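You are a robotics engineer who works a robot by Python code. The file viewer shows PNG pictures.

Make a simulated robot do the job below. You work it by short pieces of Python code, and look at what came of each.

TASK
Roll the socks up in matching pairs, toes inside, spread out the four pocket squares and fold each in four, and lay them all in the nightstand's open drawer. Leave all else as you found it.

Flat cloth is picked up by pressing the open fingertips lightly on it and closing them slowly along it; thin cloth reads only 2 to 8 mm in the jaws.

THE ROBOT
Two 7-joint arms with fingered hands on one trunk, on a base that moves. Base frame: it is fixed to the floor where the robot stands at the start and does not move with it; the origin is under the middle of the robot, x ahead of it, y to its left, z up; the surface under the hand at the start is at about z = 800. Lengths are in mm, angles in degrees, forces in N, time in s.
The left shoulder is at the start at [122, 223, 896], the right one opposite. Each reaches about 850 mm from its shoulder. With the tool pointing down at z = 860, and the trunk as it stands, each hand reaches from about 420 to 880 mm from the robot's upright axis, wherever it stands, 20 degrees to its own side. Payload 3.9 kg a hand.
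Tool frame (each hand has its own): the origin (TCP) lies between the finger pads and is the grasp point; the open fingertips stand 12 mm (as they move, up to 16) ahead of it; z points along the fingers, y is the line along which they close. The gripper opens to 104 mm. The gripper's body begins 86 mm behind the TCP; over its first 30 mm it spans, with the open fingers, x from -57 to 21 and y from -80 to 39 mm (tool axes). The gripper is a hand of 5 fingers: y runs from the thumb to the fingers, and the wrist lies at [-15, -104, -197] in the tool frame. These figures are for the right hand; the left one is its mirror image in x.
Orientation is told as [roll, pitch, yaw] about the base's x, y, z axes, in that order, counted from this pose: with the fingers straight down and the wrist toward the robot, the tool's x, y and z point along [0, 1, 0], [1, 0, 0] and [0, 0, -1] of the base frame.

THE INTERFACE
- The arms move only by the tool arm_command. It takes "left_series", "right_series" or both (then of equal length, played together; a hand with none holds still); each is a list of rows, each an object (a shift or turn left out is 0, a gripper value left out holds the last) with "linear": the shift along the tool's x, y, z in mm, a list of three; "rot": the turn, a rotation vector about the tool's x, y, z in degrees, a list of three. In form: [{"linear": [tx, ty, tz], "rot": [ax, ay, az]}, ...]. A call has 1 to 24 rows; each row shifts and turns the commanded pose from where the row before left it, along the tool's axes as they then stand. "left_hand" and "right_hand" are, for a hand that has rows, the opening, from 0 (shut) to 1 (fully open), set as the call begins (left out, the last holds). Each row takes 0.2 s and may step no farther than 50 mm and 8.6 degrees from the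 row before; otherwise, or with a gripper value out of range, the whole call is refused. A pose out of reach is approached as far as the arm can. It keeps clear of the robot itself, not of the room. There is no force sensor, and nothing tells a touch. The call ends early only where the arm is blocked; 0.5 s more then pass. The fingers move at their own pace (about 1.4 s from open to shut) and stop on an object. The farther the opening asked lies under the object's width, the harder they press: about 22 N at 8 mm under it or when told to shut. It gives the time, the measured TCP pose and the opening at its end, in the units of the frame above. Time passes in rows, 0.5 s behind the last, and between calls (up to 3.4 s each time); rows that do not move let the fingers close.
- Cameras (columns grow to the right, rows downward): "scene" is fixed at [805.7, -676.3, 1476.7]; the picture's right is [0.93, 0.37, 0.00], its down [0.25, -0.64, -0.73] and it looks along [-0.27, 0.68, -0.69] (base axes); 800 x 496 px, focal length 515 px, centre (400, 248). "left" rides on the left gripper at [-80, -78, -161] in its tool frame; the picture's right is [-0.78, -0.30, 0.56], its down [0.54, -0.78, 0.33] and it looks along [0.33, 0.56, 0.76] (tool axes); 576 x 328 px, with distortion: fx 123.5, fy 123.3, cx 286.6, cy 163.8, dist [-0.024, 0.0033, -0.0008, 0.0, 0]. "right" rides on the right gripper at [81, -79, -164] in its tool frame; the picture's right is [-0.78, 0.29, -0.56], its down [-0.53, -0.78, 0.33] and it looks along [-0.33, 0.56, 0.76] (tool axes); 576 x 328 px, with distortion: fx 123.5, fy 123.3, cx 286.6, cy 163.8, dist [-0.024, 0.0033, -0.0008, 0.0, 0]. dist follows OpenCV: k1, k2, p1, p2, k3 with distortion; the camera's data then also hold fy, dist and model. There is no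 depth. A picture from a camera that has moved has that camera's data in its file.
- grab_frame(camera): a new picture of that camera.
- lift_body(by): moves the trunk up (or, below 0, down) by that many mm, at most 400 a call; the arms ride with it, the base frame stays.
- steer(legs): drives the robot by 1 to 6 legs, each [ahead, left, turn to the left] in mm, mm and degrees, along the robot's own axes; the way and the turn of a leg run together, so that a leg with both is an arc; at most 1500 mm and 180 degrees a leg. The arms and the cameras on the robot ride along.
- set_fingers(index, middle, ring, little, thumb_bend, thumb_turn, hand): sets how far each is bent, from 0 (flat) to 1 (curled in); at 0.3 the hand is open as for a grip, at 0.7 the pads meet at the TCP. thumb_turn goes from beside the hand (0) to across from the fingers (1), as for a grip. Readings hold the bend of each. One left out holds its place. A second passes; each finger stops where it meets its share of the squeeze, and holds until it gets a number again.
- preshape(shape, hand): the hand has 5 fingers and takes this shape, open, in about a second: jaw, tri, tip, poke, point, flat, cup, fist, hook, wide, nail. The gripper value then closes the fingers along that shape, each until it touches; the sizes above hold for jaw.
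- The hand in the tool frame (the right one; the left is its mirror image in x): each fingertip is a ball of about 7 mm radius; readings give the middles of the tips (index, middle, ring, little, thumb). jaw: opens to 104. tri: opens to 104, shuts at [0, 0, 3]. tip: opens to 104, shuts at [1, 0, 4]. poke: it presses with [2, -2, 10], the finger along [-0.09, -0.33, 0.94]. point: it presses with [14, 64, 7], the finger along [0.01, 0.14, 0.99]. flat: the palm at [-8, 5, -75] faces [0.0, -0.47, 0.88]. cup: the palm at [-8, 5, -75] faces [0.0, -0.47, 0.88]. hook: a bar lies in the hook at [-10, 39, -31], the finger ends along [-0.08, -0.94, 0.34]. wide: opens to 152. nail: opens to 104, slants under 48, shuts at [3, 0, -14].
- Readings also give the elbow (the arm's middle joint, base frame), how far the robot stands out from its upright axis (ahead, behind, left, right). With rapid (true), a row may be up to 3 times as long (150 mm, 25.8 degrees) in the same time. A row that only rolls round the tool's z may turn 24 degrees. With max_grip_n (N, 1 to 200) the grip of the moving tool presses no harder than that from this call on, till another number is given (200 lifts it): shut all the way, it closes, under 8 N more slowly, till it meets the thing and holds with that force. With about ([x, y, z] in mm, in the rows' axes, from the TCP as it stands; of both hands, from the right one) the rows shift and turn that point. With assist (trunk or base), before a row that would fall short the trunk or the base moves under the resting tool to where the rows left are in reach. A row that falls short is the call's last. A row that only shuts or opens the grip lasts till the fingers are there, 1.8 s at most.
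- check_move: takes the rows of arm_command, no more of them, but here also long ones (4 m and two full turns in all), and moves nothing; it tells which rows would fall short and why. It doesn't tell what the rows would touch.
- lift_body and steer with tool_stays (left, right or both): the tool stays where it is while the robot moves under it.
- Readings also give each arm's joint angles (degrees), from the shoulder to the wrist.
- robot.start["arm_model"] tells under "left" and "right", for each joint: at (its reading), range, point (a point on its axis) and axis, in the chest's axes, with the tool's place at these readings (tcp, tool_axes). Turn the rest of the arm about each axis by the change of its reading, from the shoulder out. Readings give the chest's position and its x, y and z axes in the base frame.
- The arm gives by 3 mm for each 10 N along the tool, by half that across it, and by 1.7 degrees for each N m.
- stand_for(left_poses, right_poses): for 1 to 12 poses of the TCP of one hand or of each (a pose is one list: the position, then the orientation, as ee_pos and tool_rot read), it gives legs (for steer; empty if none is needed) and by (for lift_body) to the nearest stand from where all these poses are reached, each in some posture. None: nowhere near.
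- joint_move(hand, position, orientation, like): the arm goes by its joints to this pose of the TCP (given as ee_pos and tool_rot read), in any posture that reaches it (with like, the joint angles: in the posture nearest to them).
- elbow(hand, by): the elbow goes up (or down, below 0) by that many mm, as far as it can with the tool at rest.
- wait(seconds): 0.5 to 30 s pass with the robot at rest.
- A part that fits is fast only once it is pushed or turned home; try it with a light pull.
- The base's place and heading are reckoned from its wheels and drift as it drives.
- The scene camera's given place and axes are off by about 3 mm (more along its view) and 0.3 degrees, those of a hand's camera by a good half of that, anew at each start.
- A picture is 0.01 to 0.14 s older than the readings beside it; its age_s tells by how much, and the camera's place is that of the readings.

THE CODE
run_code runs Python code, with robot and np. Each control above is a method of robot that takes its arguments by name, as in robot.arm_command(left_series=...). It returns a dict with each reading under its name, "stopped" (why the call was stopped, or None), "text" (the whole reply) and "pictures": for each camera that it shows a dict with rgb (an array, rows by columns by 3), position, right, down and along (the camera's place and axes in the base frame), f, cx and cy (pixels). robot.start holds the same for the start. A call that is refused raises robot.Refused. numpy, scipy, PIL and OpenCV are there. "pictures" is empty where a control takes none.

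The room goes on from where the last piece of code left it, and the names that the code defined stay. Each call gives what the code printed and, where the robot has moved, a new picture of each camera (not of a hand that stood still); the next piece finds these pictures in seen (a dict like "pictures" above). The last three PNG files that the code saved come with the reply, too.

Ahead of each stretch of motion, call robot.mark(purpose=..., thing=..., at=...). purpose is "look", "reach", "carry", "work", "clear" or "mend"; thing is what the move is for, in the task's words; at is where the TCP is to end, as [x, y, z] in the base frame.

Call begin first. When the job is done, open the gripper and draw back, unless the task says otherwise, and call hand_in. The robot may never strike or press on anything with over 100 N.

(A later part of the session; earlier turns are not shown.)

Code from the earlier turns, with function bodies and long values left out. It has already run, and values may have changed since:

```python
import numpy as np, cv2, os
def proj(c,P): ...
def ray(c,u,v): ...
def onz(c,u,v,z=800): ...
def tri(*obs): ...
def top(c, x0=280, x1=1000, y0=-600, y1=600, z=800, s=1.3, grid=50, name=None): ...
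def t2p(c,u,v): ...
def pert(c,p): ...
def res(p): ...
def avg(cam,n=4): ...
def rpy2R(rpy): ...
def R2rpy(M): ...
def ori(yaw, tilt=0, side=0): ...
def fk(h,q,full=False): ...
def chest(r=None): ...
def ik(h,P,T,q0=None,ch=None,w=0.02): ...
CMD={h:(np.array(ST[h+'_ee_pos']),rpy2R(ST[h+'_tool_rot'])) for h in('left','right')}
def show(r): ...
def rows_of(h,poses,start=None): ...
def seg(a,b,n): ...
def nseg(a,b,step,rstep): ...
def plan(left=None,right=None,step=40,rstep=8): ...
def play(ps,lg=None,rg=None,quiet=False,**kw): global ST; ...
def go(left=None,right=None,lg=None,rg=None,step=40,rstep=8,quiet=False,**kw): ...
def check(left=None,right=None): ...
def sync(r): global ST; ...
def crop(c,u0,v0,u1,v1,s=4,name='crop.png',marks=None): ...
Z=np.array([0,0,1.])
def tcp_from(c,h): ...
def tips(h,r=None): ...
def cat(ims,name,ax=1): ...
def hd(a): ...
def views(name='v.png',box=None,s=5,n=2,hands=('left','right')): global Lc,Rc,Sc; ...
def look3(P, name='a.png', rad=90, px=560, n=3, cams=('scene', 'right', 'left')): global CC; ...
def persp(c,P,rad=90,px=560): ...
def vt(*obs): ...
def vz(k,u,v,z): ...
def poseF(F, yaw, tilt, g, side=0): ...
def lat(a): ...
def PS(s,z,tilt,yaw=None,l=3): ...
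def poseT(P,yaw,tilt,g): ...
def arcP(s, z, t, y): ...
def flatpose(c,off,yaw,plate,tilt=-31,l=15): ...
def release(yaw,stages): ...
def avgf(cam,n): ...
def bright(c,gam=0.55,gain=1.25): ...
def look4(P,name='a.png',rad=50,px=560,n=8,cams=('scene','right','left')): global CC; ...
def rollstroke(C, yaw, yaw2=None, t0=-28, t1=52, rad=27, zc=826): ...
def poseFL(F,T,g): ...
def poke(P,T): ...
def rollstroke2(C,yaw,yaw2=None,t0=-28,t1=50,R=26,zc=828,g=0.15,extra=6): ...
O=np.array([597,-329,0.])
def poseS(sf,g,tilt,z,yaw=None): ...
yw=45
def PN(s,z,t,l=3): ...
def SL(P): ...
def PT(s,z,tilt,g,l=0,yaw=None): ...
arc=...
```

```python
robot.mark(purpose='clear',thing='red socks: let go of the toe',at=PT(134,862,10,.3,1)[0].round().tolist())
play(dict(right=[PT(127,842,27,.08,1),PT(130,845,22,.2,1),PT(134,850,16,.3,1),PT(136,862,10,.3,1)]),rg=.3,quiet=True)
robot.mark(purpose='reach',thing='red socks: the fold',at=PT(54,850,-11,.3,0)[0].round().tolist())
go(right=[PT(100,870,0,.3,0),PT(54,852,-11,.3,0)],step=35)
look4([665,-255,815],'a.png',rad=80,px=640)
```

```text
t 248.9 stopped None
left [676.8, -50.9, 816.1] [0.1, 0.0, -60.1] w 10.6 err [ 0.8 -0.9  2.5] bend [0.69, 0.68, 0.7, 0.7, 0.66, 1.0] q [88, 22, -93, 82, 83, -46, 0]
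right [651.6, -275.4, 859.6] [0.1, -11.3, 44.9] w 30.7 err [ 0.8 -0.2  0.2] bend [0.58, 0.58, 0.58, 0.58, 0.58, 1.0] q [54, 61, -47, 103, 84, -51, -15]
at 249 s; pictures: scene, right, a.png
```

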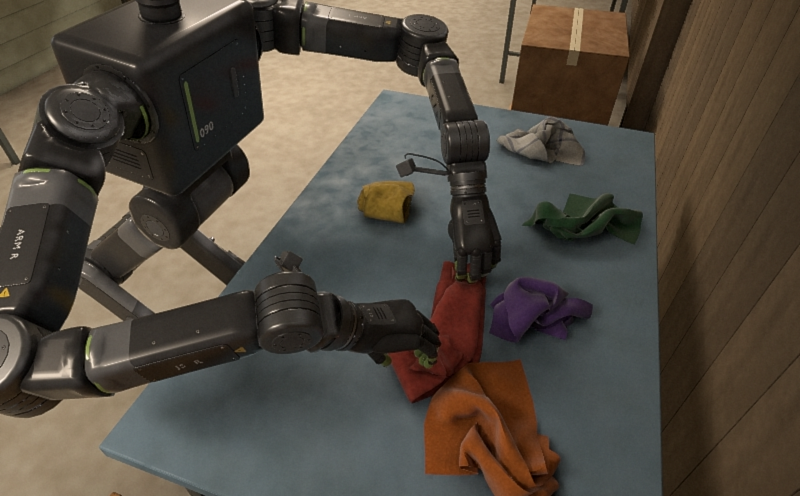

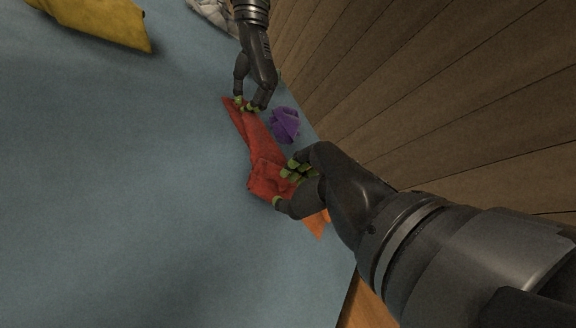

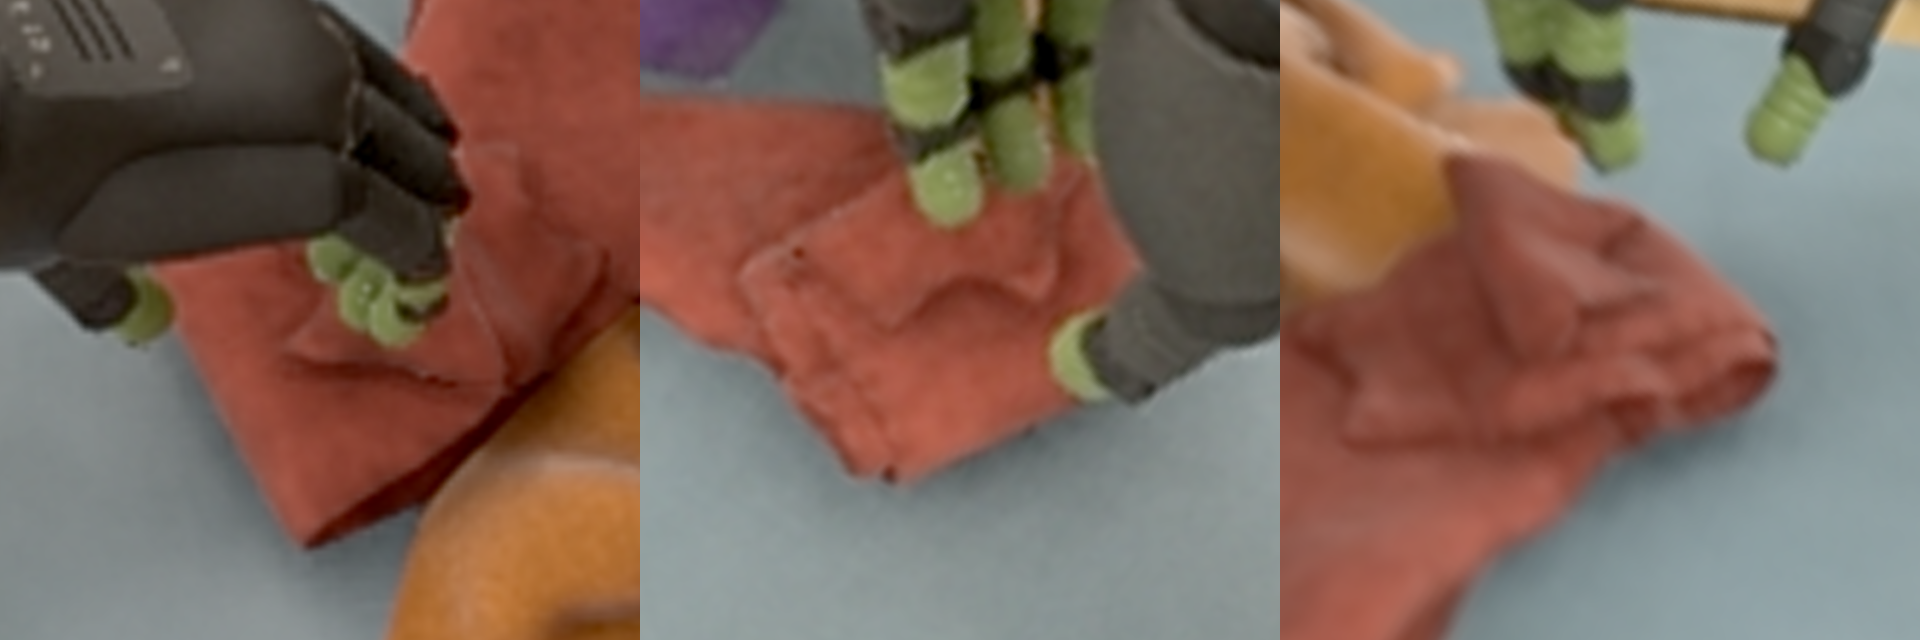

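```python
for n,obs in dict(foldI=(('right',895,482),('left',1778,362)),
 hornO=(('scene',290,352),('right',1045,298),('left',1640,222)),
 hornI=(('right',890,325),('left',1665,280)),
 crestO=(('scene',505,385),('left',1450,152)),
 crestI=(('right',790,258),('left',1530,358)),
 ).items():
    p,e=vt(*obs);print(n,p,e,SL(p))
print('foldO',vz('scene',305,547,804),SL(vz('scene',305,547,804)),'inner horns',SL(vz('scene',515,145,815)),SL(vz('scene',603,255,818)))
print(SL(vz('scene',165,275,812)), SL(vz('right',1070,405,808)))
```

```text
foldI [ 617.9 -253.1  815.2] [1.0, 1.0] [ 68.4  38.9 815.2]
hornO [ 663.7 -276.5  831.8] [1.0, 0.7, 0.9] [ 84.3 -10.  831.8]
hornI [ 644.  -244.9  836.3] [1.0, 1.0] [ 92.7  26.2 836.3]
crestO [ 717.6 -276.4  842.4] [0.7, 0.7] [122.5 -48.1 842.4]
crestI [ 663.  -213.   829.8] [1.3, 1.3] [128.7  35.4 829.8]
foldO [ 680.3 -312.   804. ] [ 70.9 -46.9 804. ] inner horns [170.1  30.7 815. ] [172.3 -11.7 818. ]
[ 72.2  35.9 812. ] [ 69.1  -8.4 808. ]
at 249 s; pictures: none, as the robot has not moved
```

```python
def PF(s,z,tilt,g,l=0,yaw=None): return poseF(O+hd(yw)*s+lat(yw)*l+Z*z,yw if yaw is None else yaw,tilt,g)
go(right=[PF(101,830,-10,.3),PF(101,817.5,-10,.3)],step=[30,7],quiet=True)
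print(tips('right').round(1))
robot.mark(purpose='work',thing='red socks: turn the fold over',at=PS(172,834,32,yaw=62,l=15)[0].round().tolist())
play(dict(right=[PF(s,z,t,gg) for s,z,t,gg in [(100,817.5,-11,.2),(98,817.5,-13,.1),(97,818,-15,.04),(97,818,-15,.04)]]),rg=0,max_grip_n=7)
go(right=[PS(93,838,-10,l=0),PS(106,860,0,yaw=48,l=2),PS(130,871,13,yaw=53,l=6),PS(152,864,23,yaw=58,l=11),PS(167,848,29,yaw=61,l=14),PS(172,835,32,yaw=62,l=15)],step=25)
look4([695,-215,820],'a.png',rad=80,px=640)
```

```text
[[ 665.  -253.4  818.6]
 [ 676.5 -265.5  818.6]
 [ 688.6 -277.9  822.8]
 [ 698.2 -289.3  835.1]
 [ 635.7 -290.6  812. ]]
t 251.3 stopped None
left [676.7, -50.9, 816.2] [0.1, -0.1, -60.1] w 10.6 err [ 0.7 -0.9  2.6] bend [0.69, 0.68, 0.7, 0.7, 0.66, 1.0] q [88, 22, -93, 82, 83, -46, 0]
right [658.1, -268.1, 820.2] [0.0, -15.1, 44.8] w 0.0 err [-0.2 -0.4  0.6] bend [0.67, 0.68, 0.7, 0.7, 0.68, 1.0] q [48, 59, -47, 101, 83, -43, -20]
t 253.7 stopped None
left [676.7, -50.9, 816.2] [0.1, -0.1, -60.1] w 10.6 err [ 0.7 -0.9  2.6] bend [0.69, 0.68, 0.7, 0.7, 0.66, 1.0] q [88, 22, -93, 82, 83, -46, 1]
right [708.3, -196.4, 834.8] [0.0, 32.2, 61.9] w 0.0 err [ 0.3  0.4 -0.2] bend [0.69, 0.71, 0.72, 0.72, 0.7, 1.0] q [82, 20, -68, 58, 72, -92, -27]
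at 254 s; pictures: scene, right, a.png
```

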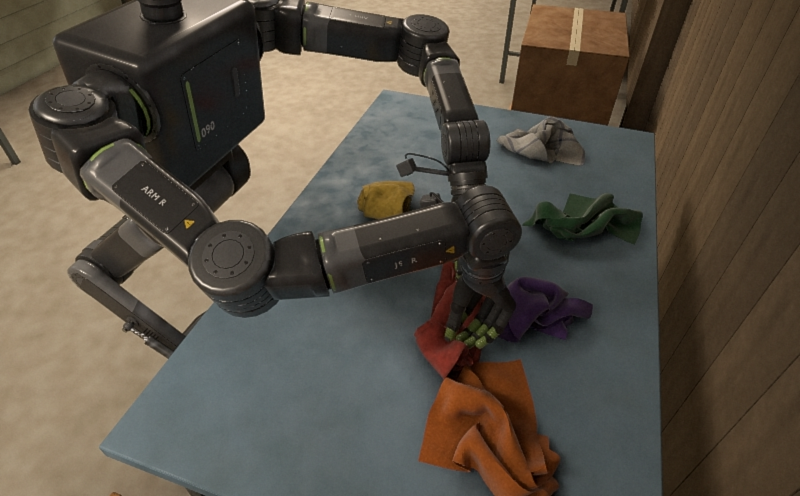

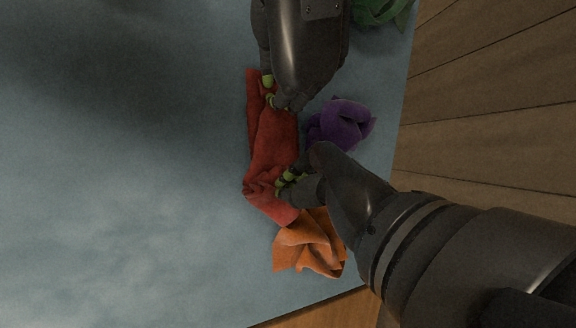

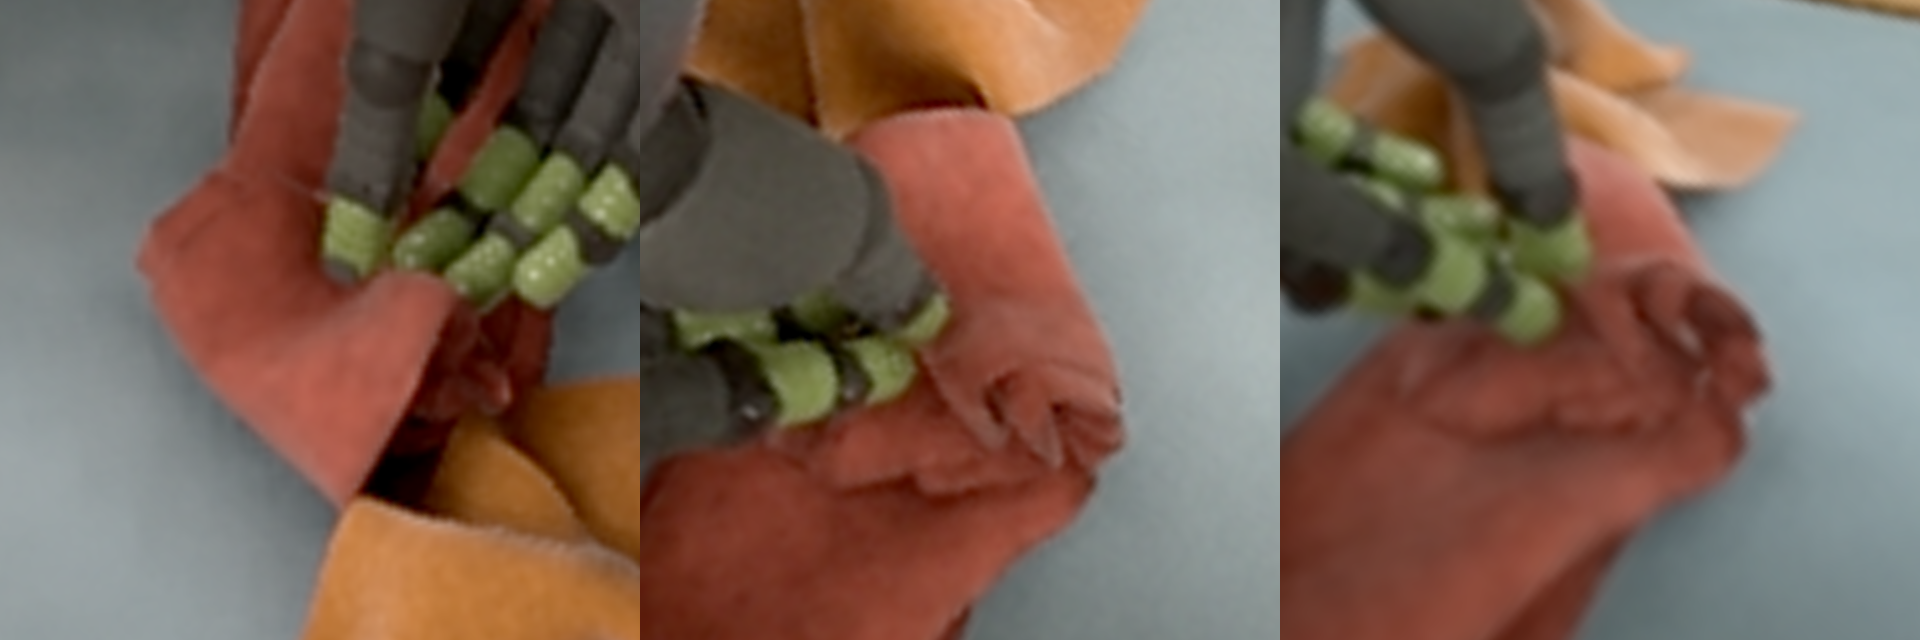

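```python
look4([725,-245,820],'a.png',rad=70,px=640)
cat([top(CC['right'],600,900,-420,-40,z=815,s=2.4),top(CC['scene'],600,900,-420,-40,z=815,s=2.4)],'t.png')
print(tips('right').round(1))
```

```text
[[ 701.7 -192.9  830.1]
 [ 717.2 -202.1  830.5]
 [ 732.5 -210.5  834.1]
 [ 749.9 -210.7  844.1]
 [ 703.8 -206.7  837.1]]
at 254 s; pictures: a.png, t.png
```

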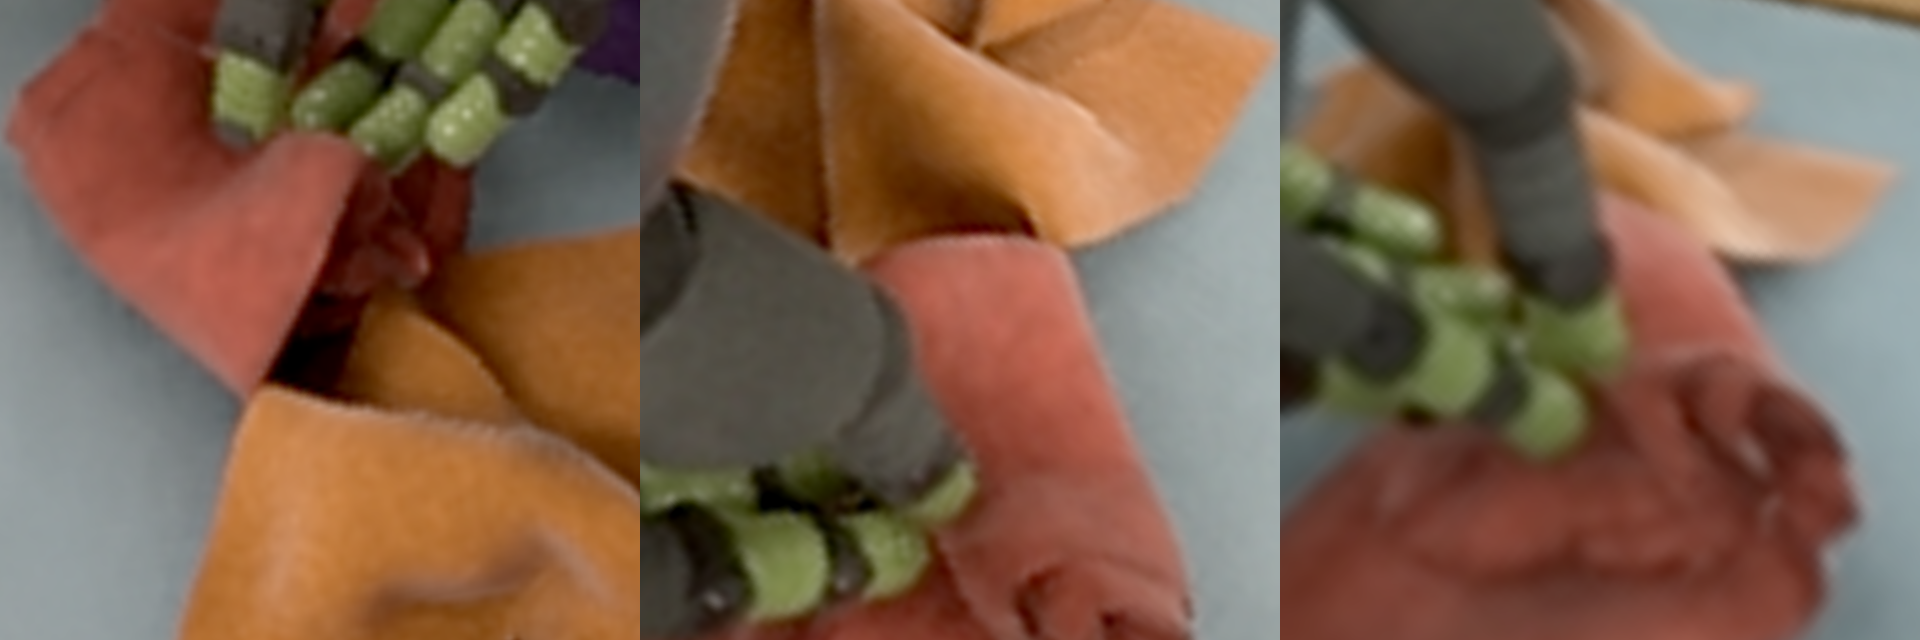

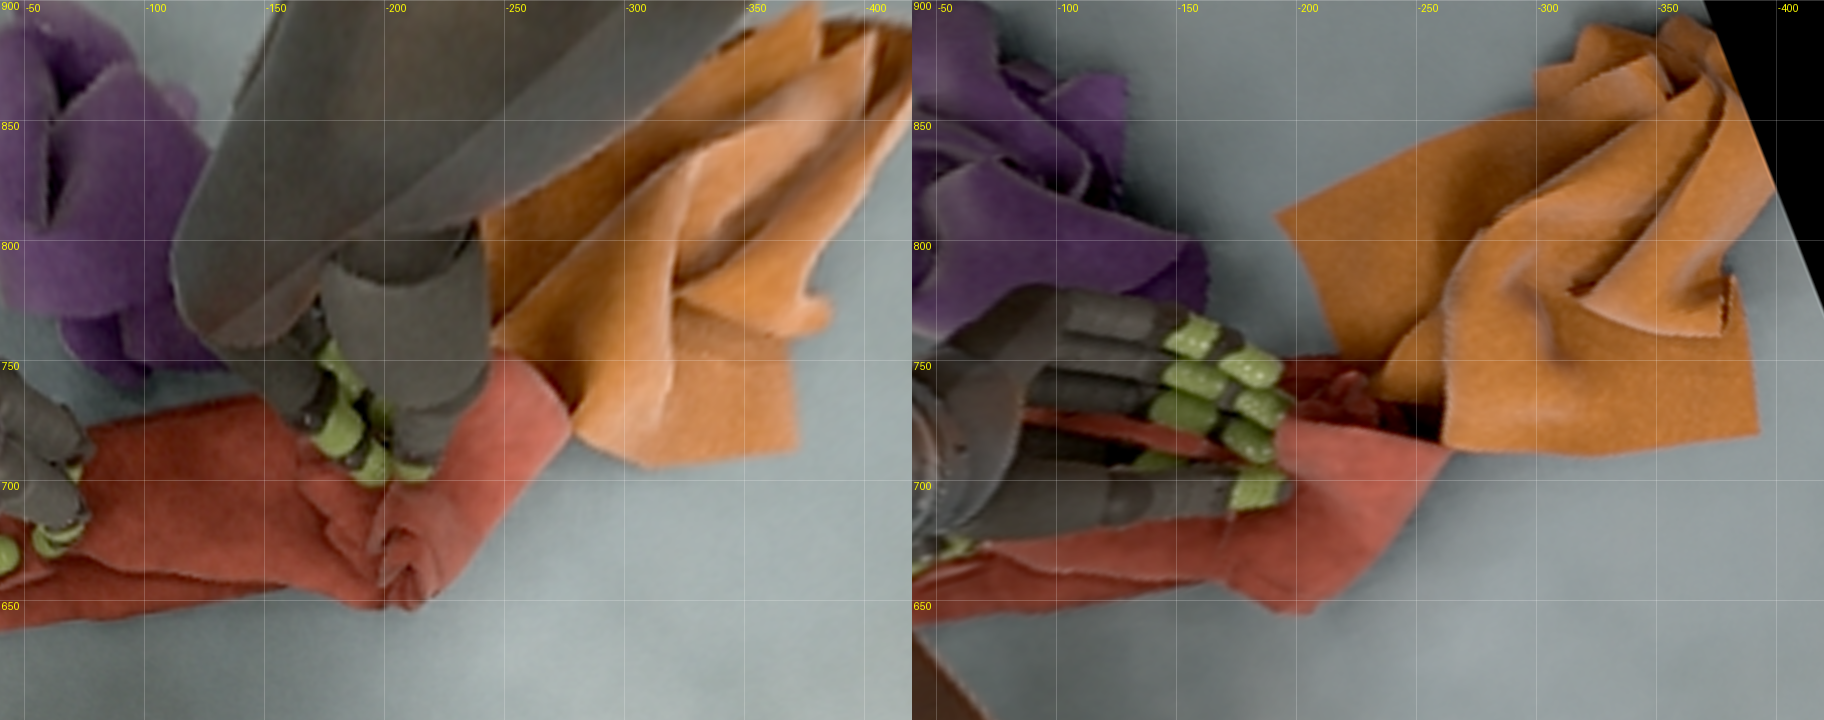

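```python
for x in (530,570,620):
    print(x,[ (y,yaw,t,ik('right',np.array([x+(25 if y<-180 else 0),y,830.]),ori(yaw,t))[1:3]) for y,yaw,t in [(-240,60,-15),(-200,62,32),(-200,75,-28),(-150,85,50),(-140,90,-28),(-90,95,50),(-80,95,-28),(-30,98,50)]])
    print('  left',ik('left',np.array([x-5,-55,814.]),ori(-60))[1:3])
print(robot.start['arm_model']['right'])
```

```text
530 [(-240, 60, -15, (0.0, 0.0)), (-200, 62, 32, (0.0, 0.0)), (-200, 75, -28, (0.0, 0.0)), (-150, 85, 50, (0.0, 0.0)), (-140, 90, -28, (0.0, 0.0)), (-90, 95, 50, (0.0, 0.0)), (-80, 95, -28, (0.0, 0.0)), (-30, 98, 50, (0.0, 0.0))]
  left (0.0, 0.0)
570 [(-240, 60, -15, (0.0, 0.0)), (-200, 62, 32, (0.0, 0.0)), (-200, 75, -28, (0.0, 0.0)), (-150, 85, 50, (0.0, 0.0)), (-140, 90, -28, (0.0, 0.0)), (-90, 95, 50, (0.0, 0.0)), (-80, 95, -28, (0.0, 0.0)), (-30, 98, 50, (0.0, 0.0))]
  left (0.0, 0.0)
620 [(-240, 60, -15, (0.0, 0.0)), (-200, 62, 32, (0.0, 0.0)), (-200, 75, -28, (0.0, 0.0)), (-150, 85, 50, (0.0, 0.0)), (-140, 90, -28, (0.0, 0.0)), (-90, 95, 50, (0.0, 0.0)), (-80, 95, -28, (0.0, 0.0)), (-30, 98, 50, (0.0, 0.0))]
  left (0.0, 0.0)
{'at': [121.85, 62.3, -42.03, 116.45, 87.63, -115.32, 48.13], 'range': [[-66.0, 170.0], [-23.0, 147.0], [-147.0, 147.0], [2.0, 144.0], [-164.0, 164.0], [-115.0, 115.0], [-172.0, 172.0]], 'point': [[37.1, -153.0, -0.1], [37.1, -222.5, -0.1], [75.8, -309.6, 24.2], [168.3, -506.4, 99.7], [168.7, -454.3, 183.7], [152.7, -315.8, 334.9], [200.7, -315.9, 308.0]], 'axis': [[-0.0002, -1.0, 0.0005], [0.5302, -0.0006, -0.8479], [0.3939, -0.8854, 0.2469], [-0.9127, -0.3449, 0.2191], [-0.0779, 0.6733, 0.7352], [0.3631, -0.6676, 0.6499], [0.8726, -0.0008, -0.4884]], 'slides': [False, False, False, False, False, False, False], 'tcp': [327.8, -301.0, 196.4], 'tool_axes': [[0.0009, 1.0, -0.0001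], [0.9152, -0.0008, 0.403], [0.403, -0.0005, -0.9152]]}
at 254 s; pictures: none, as the robot has not moved
```

```python
PR,TR=CMD['right'];PL,TL=CMD['left']
PR2=PR+hd(62)*7;PR2[2]=821
robot.mark(purpose='mend',thing='red socks: slide clear of the orange square',at=(PR2+[-60,-5,0]).round().tolist())
go(right=[(PR2,TR)],step=7)
d=np.array([-60,-5,0.])
go(right=[(PR2+d,TR)],left=[(PL+d+Z*1,TL)],step=10)
look4([660,-200,815],'a.png',rad=140,px=640)
```

```text
t 255.0 stopped None
left [676.6, -50.8, 816.3] [0.1, -0.1, -60.1] w 10.6 err [ 0.6 -0.8  2.7] bend [0.68, 0.68, 0.7, 0.7, 0.66, 1.0] q [88, 22, -93, 82, 83, -46, 1]
right [711.9, -190.7, 821.9] [-0.1, 32.1, 61.9] w 0.0 err [ 0.6 -0.1  0.9] bend [0.69, 0.71, 0.72, 0.72, 0.7, 1.0] q [81, 18, -69, 56, 71, -91, -27]
t 256.8 stopped None
left [617.1, -55.6, 816.6] [0.2, -0.1, -60.1] w 10.6 err [ 1.1 -0.6  2. ] bend [0.68, 0.67, 0.7, 0.7, 0.66, 1.0] q [89, 26, -96, 97, 72, -46, 16]
right [652.4, -194.7, 821.1] [-0.3, 32.0, 61.9] w 0.0 err [1.1 0.9 0.1] bend [0.69, 0.71, 0.72, 0.72, 0.7, 1.0] q [77, 28, -69, 78, 72, -93, -16]
at 257 s; pictures: scene, right, left, a.png
```

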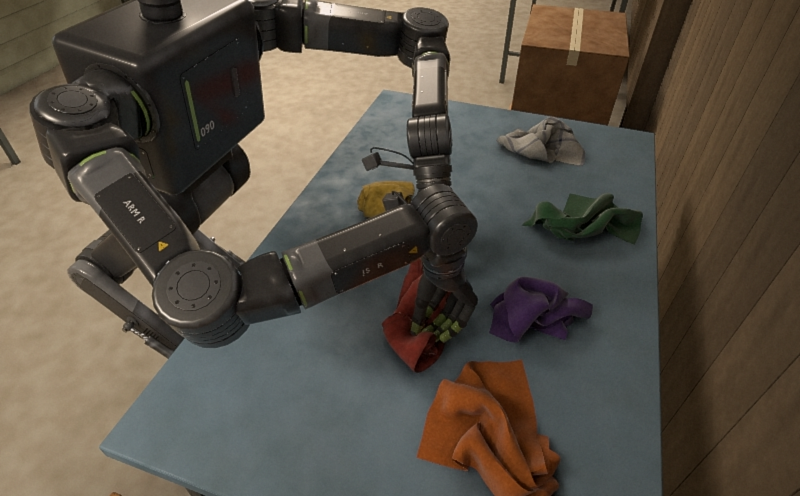

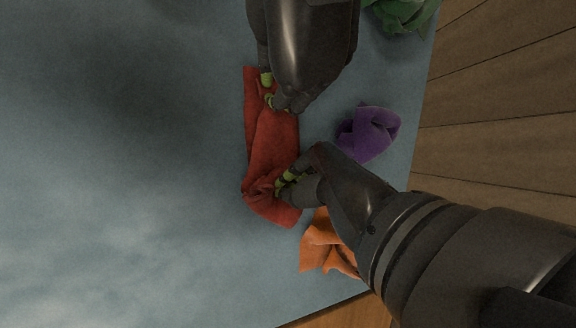

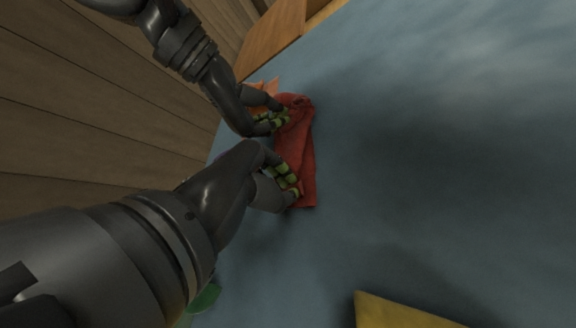

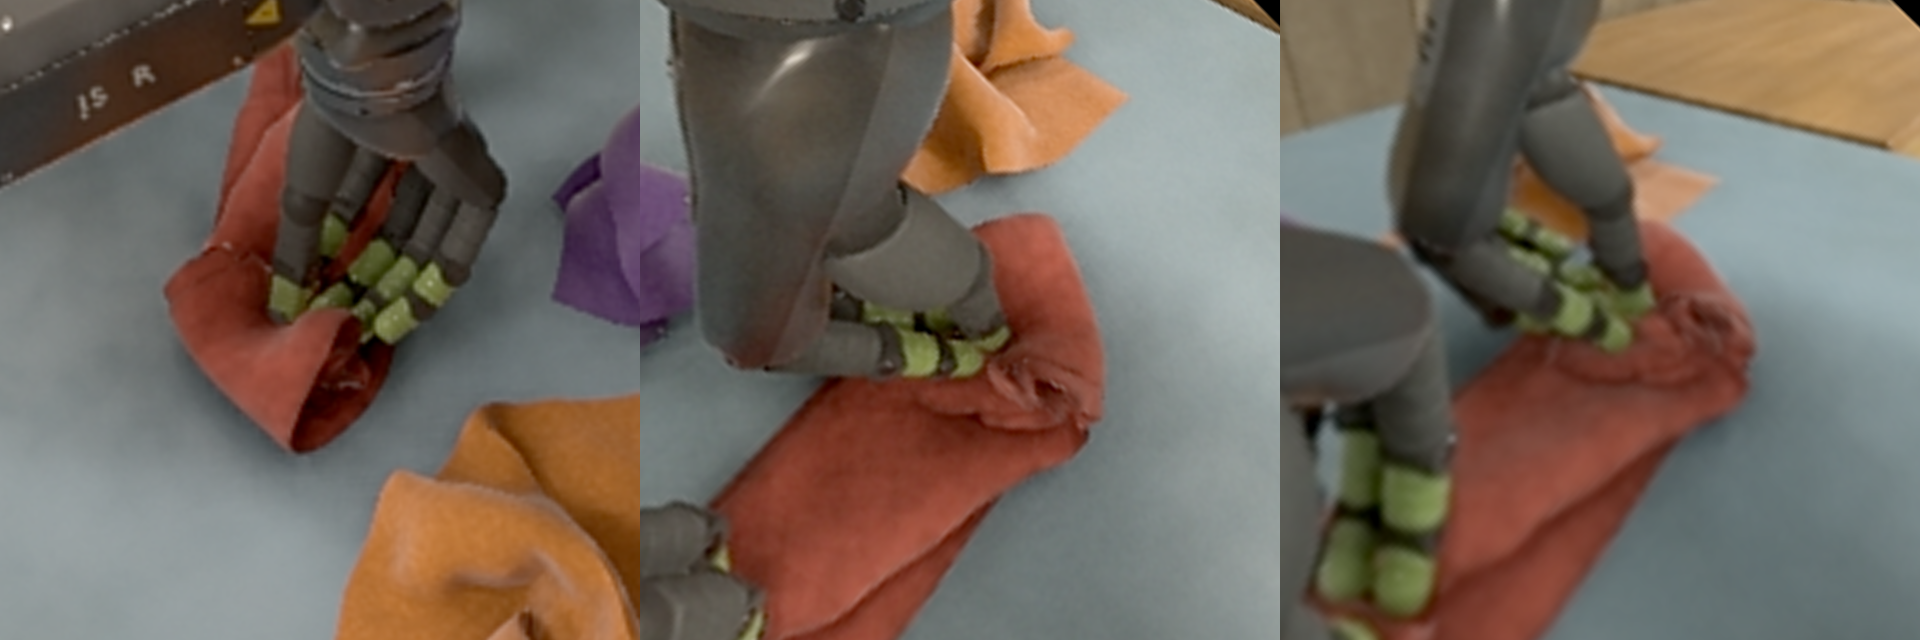

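```python
d=np.array([-62,-10,0.])
PR,TR=CMD['right'];PL,TL=CMD['left']
robot.mark(purpose='carry',thing='red socks: slide to the near strip',at=(PR+d).round().tolist())
go(right=[(PR+d,TR)],left=[(PL+d-Z*.5,TL)],step=12,quiet=True)
PR=CMD['right'][0]
robot.mark(purpose='work',thing='red socks: finish the turn',at=(PR+hd(72)*10+Z*5).round().tolist())
go(right=[(PR+hd(72)*5+Z*6,ori(66,32)),(PR+hd(72)*11+Z*5,ori(71,32))],step=10)
print(tips('right').round(1))
look4([580,-215,820],'a.png',rad=80,px=640)
```

```text
t 259.3 stopped None
left [555.6, -65.3, 816.3] [0.1, -0.1, -60.1] w 10.6 err [ 1.6 -0.3  2.2] bend [0.68, 0.67, 0.7, 0.7, 0.66, 1.0] q [88, 28, -96, 110, 62, -50, 31]
right [593.7, -194.8, 824.9] [-0.1, 32.2, 71.1] w 0.0 err [ 1.   0.3 -1.1] bend [0.69, 0.71, 0.72, 0.72, 0.7, 1.0] q [75, 34, -69, 95, 74, -95, -15]
[[ 586.6 -192.4  820.2]
 [ 603.4 -199.   820.6]
 [ 619.9 -204.8  824.3]
 [ 637.  -202.2  834.3]
 [ 590.9 -205.7  827.2]]
at 259 s; pictures: scene, right, left, a.png
```

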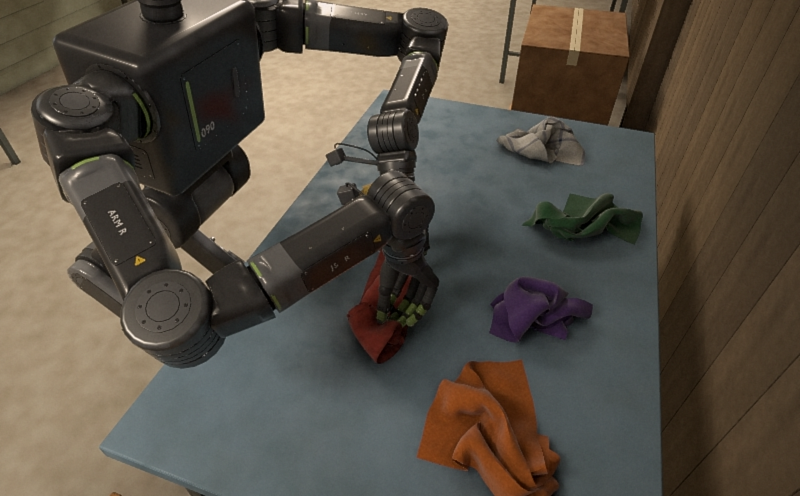

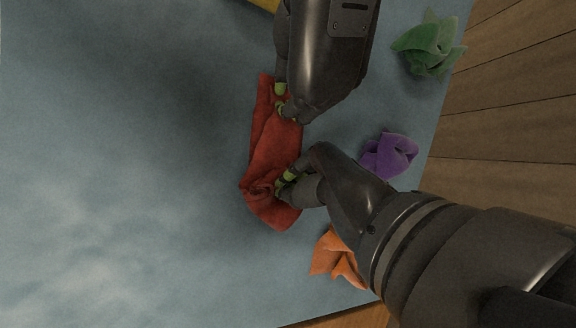

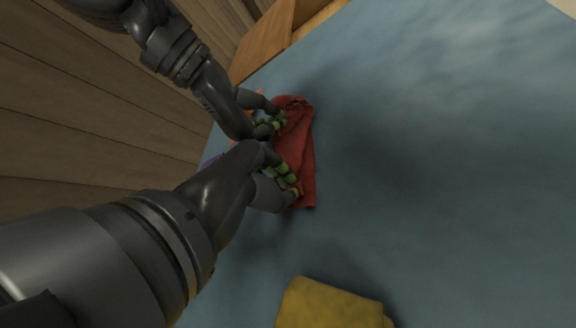

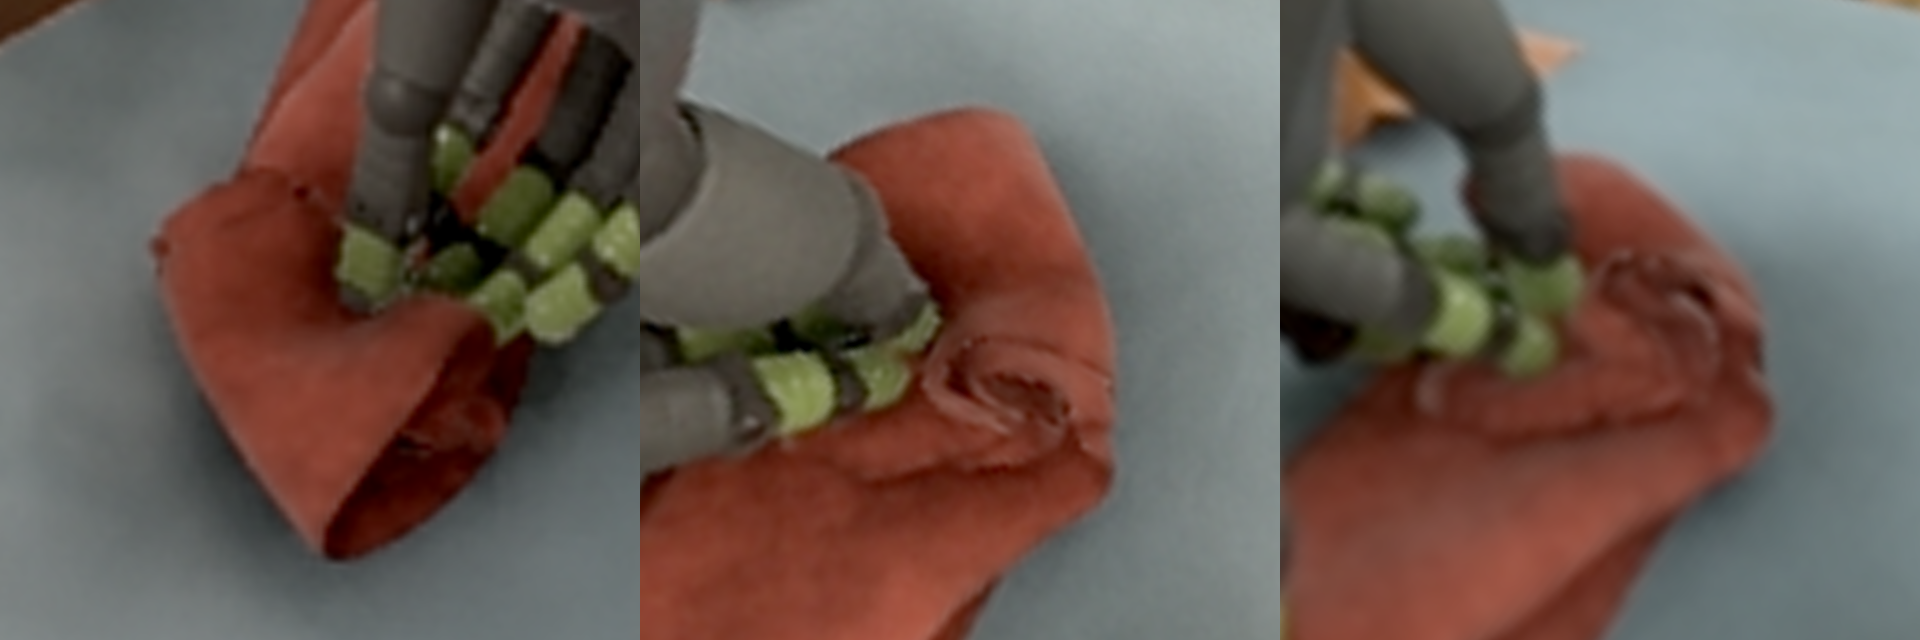

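```python
robot.mark(purpose='clear',thing='red socks: let go of the roll',at=[600,-178,838])
release(71,[(.15,[(0,833,27,.15),(0,835,20,.15),(0,835,14,.15)]),(.5,[(0,835,8,.36),(1,836,2,.5),(2,846,-3,.5),(2,862,-8,.5)])])
look4([580,-215,820],'a.png',rad=80,px=640)
```

```text
t 261.7 stopped None
left [555.2, -65.8, 816.2] [0.2, 0.0, -60.1] w 10.6 err [ 1.2 -0.8  2.1] bend [0.68, 0.68, 0.7, 0.7, 0.66, 1.0] q [88, 28, -97, 110, 62, -49, 31]
right [603.0, -173.5, 869.0] [-0.2, -8.2, 71.0] w 50.5 err [ 0.7 -0.7 -0.6] bend [0.5, 0.5, 0.5, 0.5, 0.51, 1.0] q [60, 50, -50, 105, 90, -65, -28]
[[ 608.2 -139.9  870. ]
 [ 624.2 -144.9  869.7]
 [ 640.  -151.   872.6]
 [ 653.2 -154.9  886.5]
 [ 592.3 -204.2  861.2]]
at 262 s; pictures: scene, right, a.png
```

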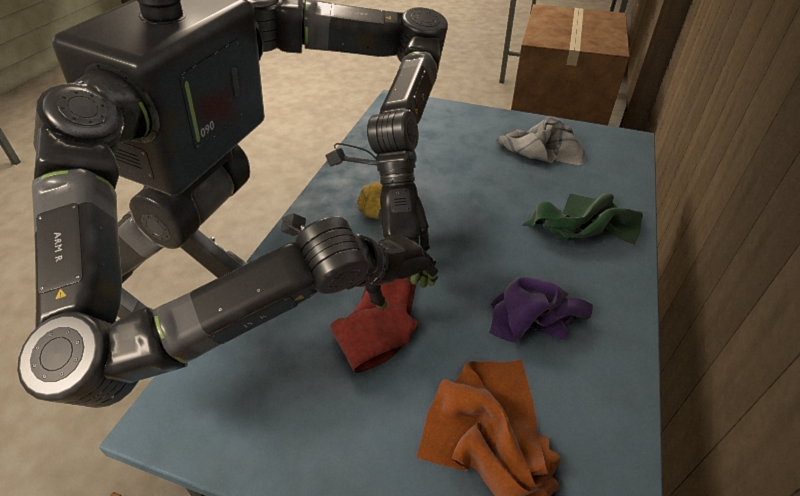

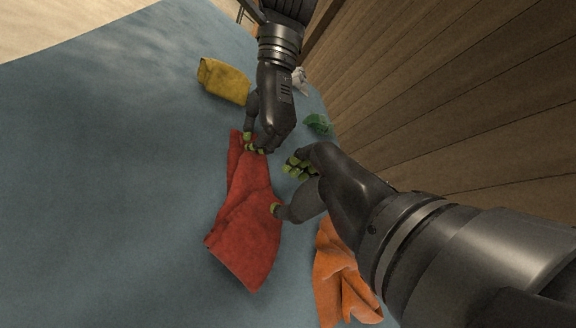

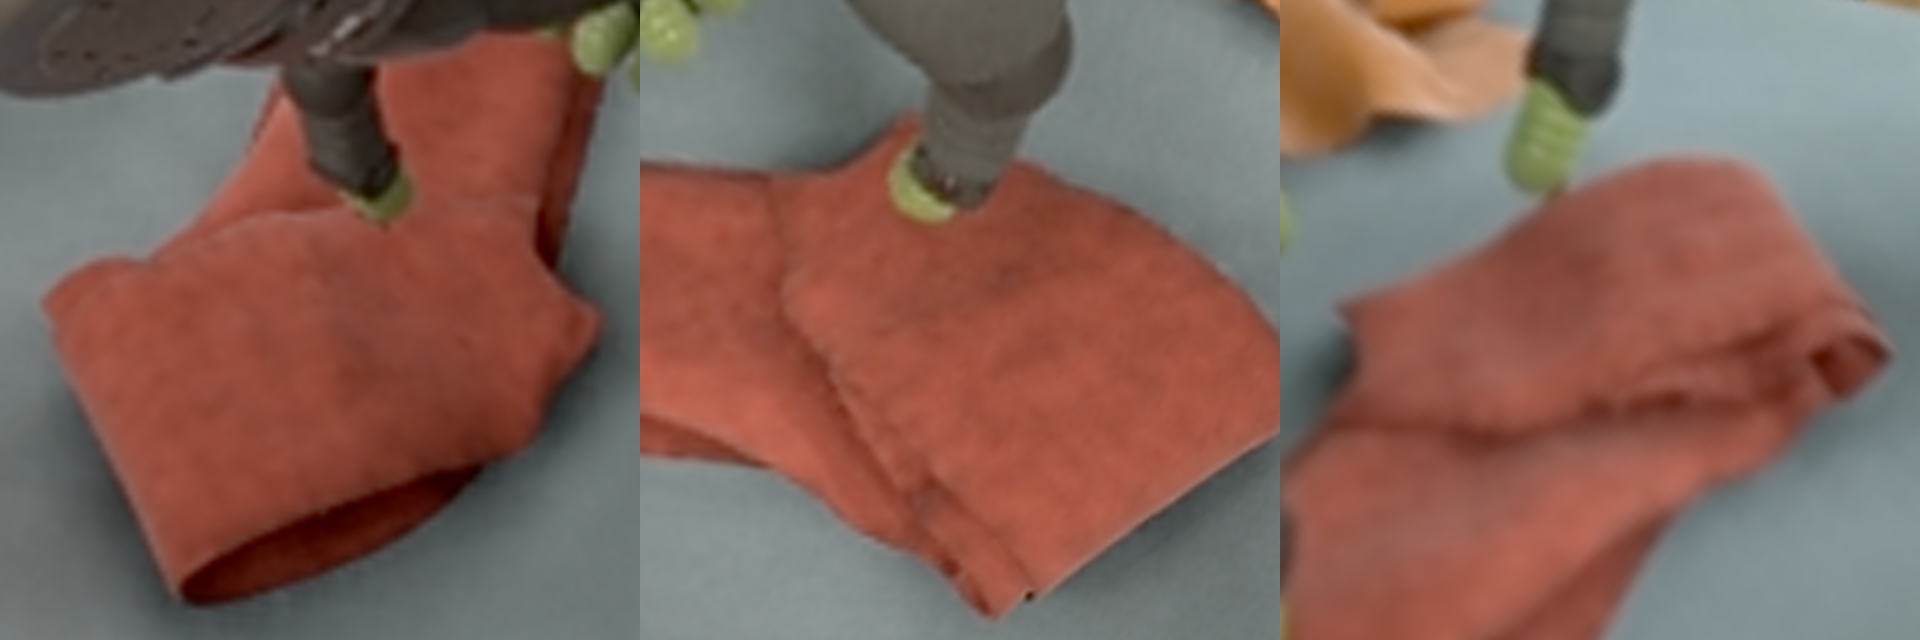

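```python
look4([570,-225,815],'a.png',rad=85,px=640,n=10)
c=CC['right'];cl=CC['left']
cat([top(c,480,680,-330,-110,z=818,s=4,grid=25),top(CC['scene'],480,680,-330,-110,z=818,s=4,grid=25)],'t.png')
im1=persp(bright(avgf('left',12)),[545,-215,815],50,800);im2=persp(bright(avgf('right',12)),[545,-215,815],50,800)
cat([im1,im2],'b.png')
```

```text
at 262 s; pictures: a.png, t.png, b.png
```

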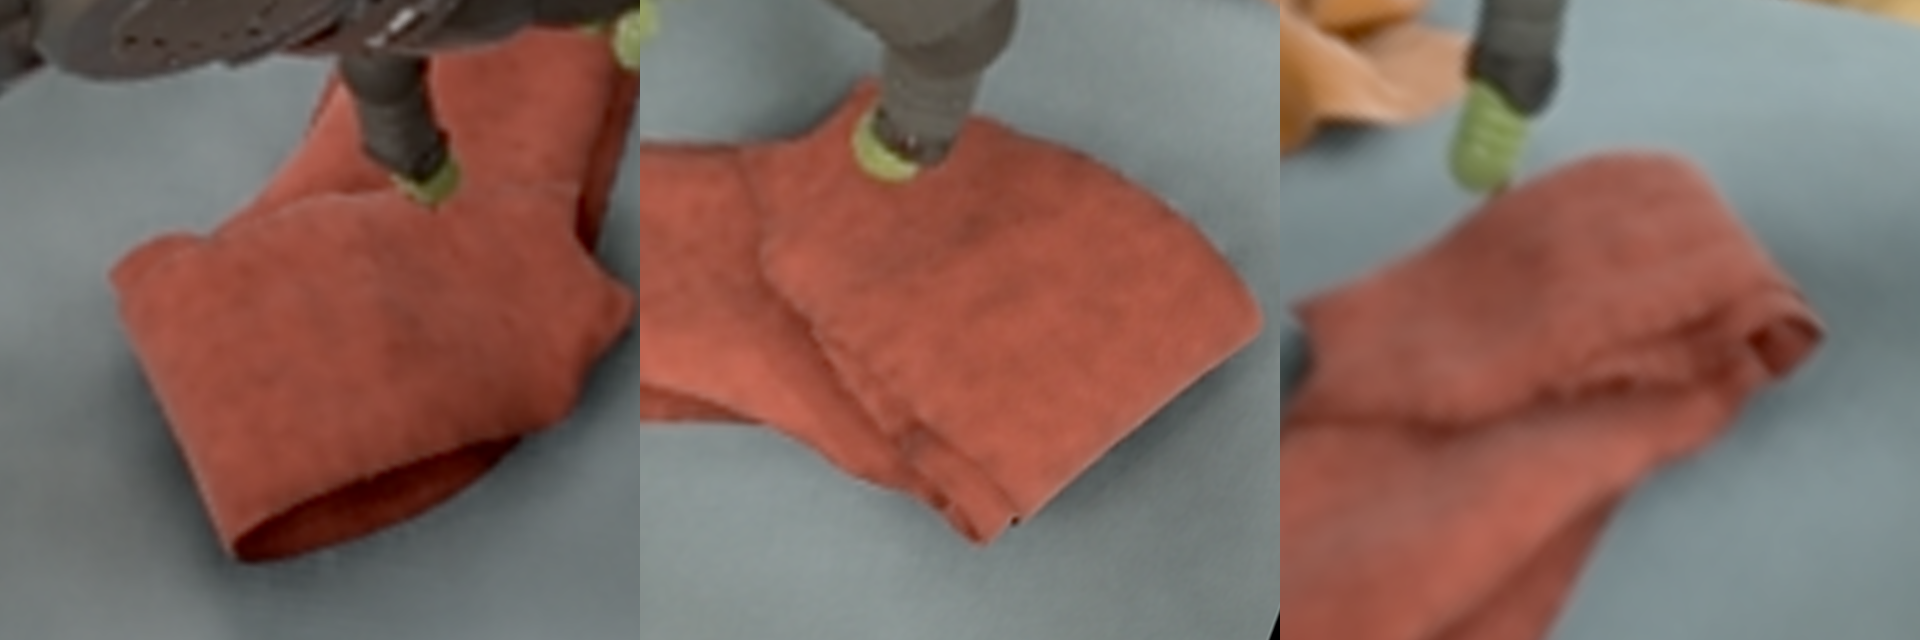

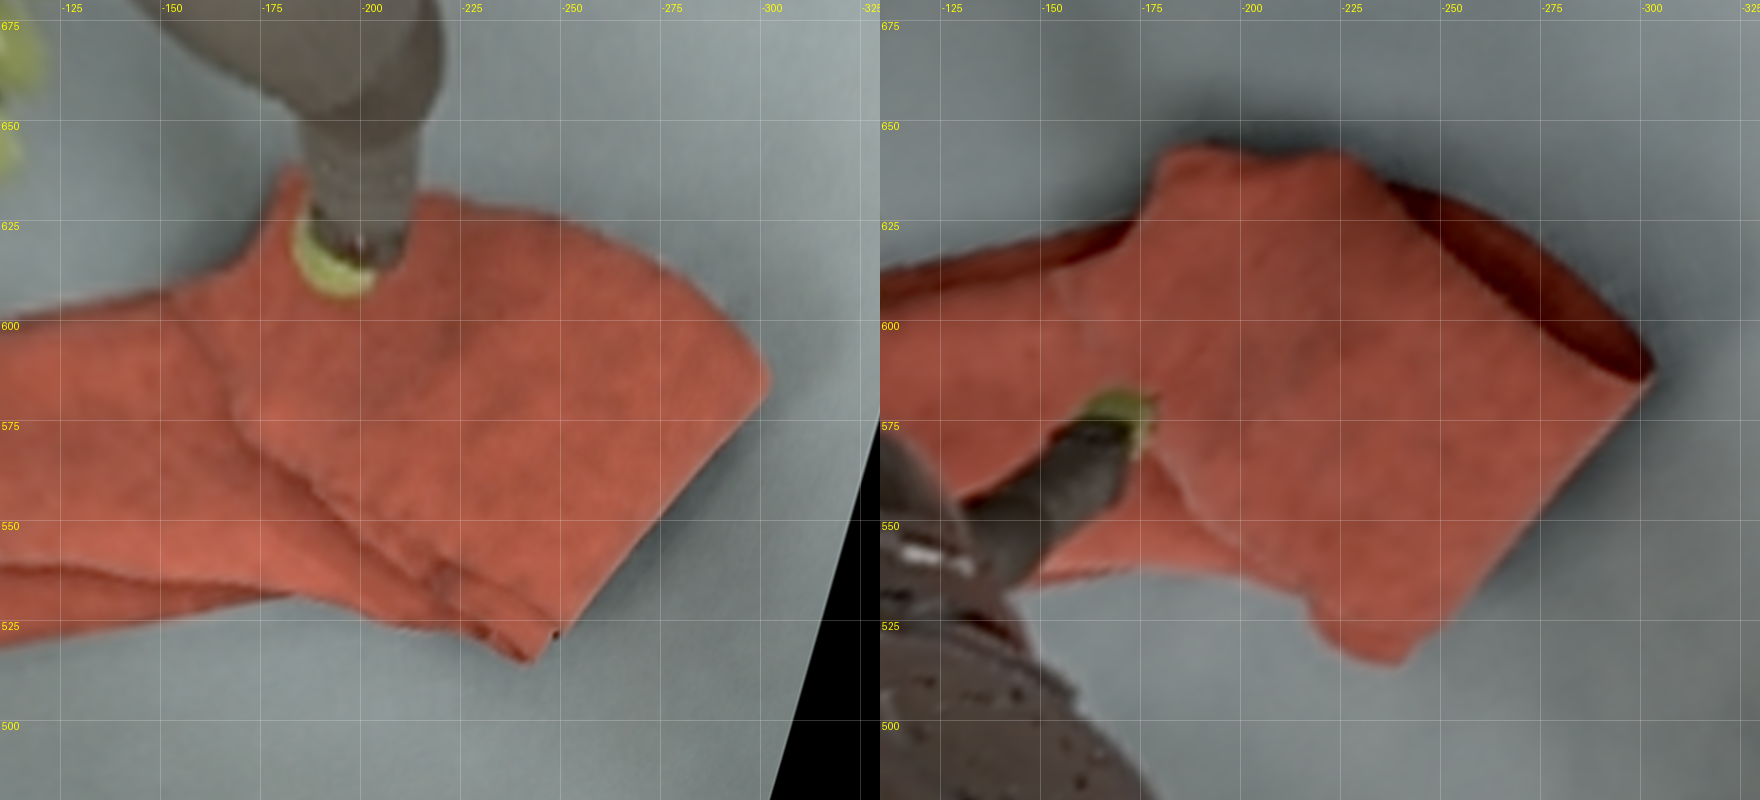

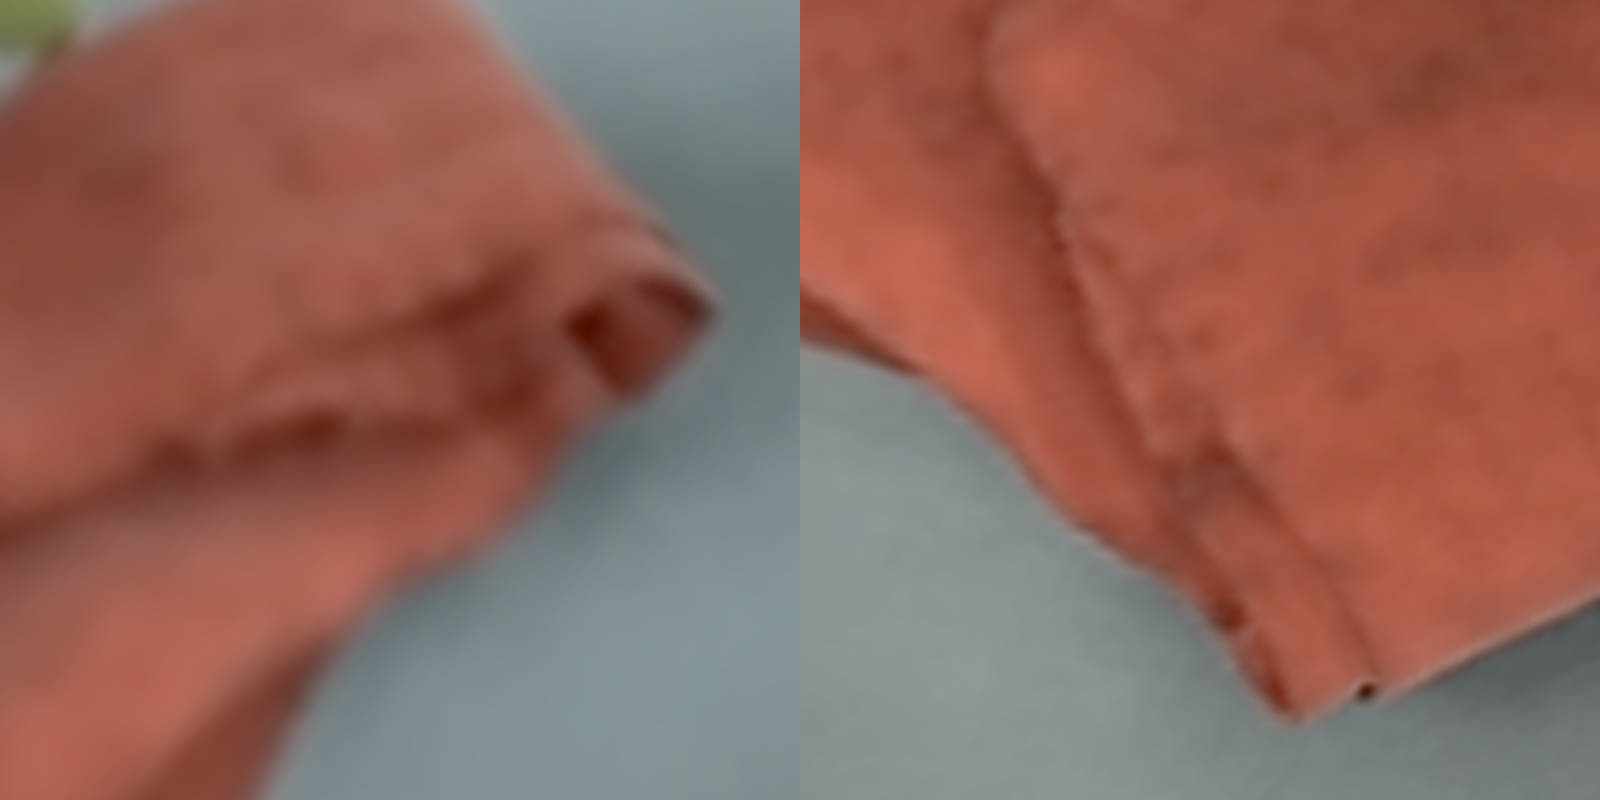

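```python
O=np.array([554,-276,0.]);yw=57
g=.26
robot.mark(purpose='mend',thing='red socks: pinch the outer flap',at=PT(43,818,2,g,1)[0].round().tolist())
go(right=[PT(50,850,0,g,1),PT(43,832,2,g,1),PT(43,818,2,g,1)],rg=g,step=[20,12,7])
print(tips('right').round(1))
look4([585,-225,815],'a.png',rad=70,px=640)
```

```text
t 264.0 stopped None
left [555.3, -65.8, 816.2] [0.1, 0.0, -60.1] w 10.6 err [ 1.3 -0.8  2.1] bend [0.68, 0.68, 0.7, 0.7, 0.66, 1.0] q [88, 28, -97, 110, 62, -49, 31]
right [588.8, -222.1, 819.8] [-0.1, 2.0, 56.8] w 26.1 err [ 0.7 -0.4 -0.5] bend [0.64, 0.61, 0.64, 0.64, 0.6, 1.0] q [58, 56, -55, 110, 78, -64, -12]
[[ 592.4 -205.3  816. ]
 [ 609.3 -211.5  815.8]
 [ 620.7 -225.   819.1]
 [ 634.3 -231.6  831. ]
 [ 579.5 -235.6  818.4]]
at 264 s; pictures: scene, right, a.png
```

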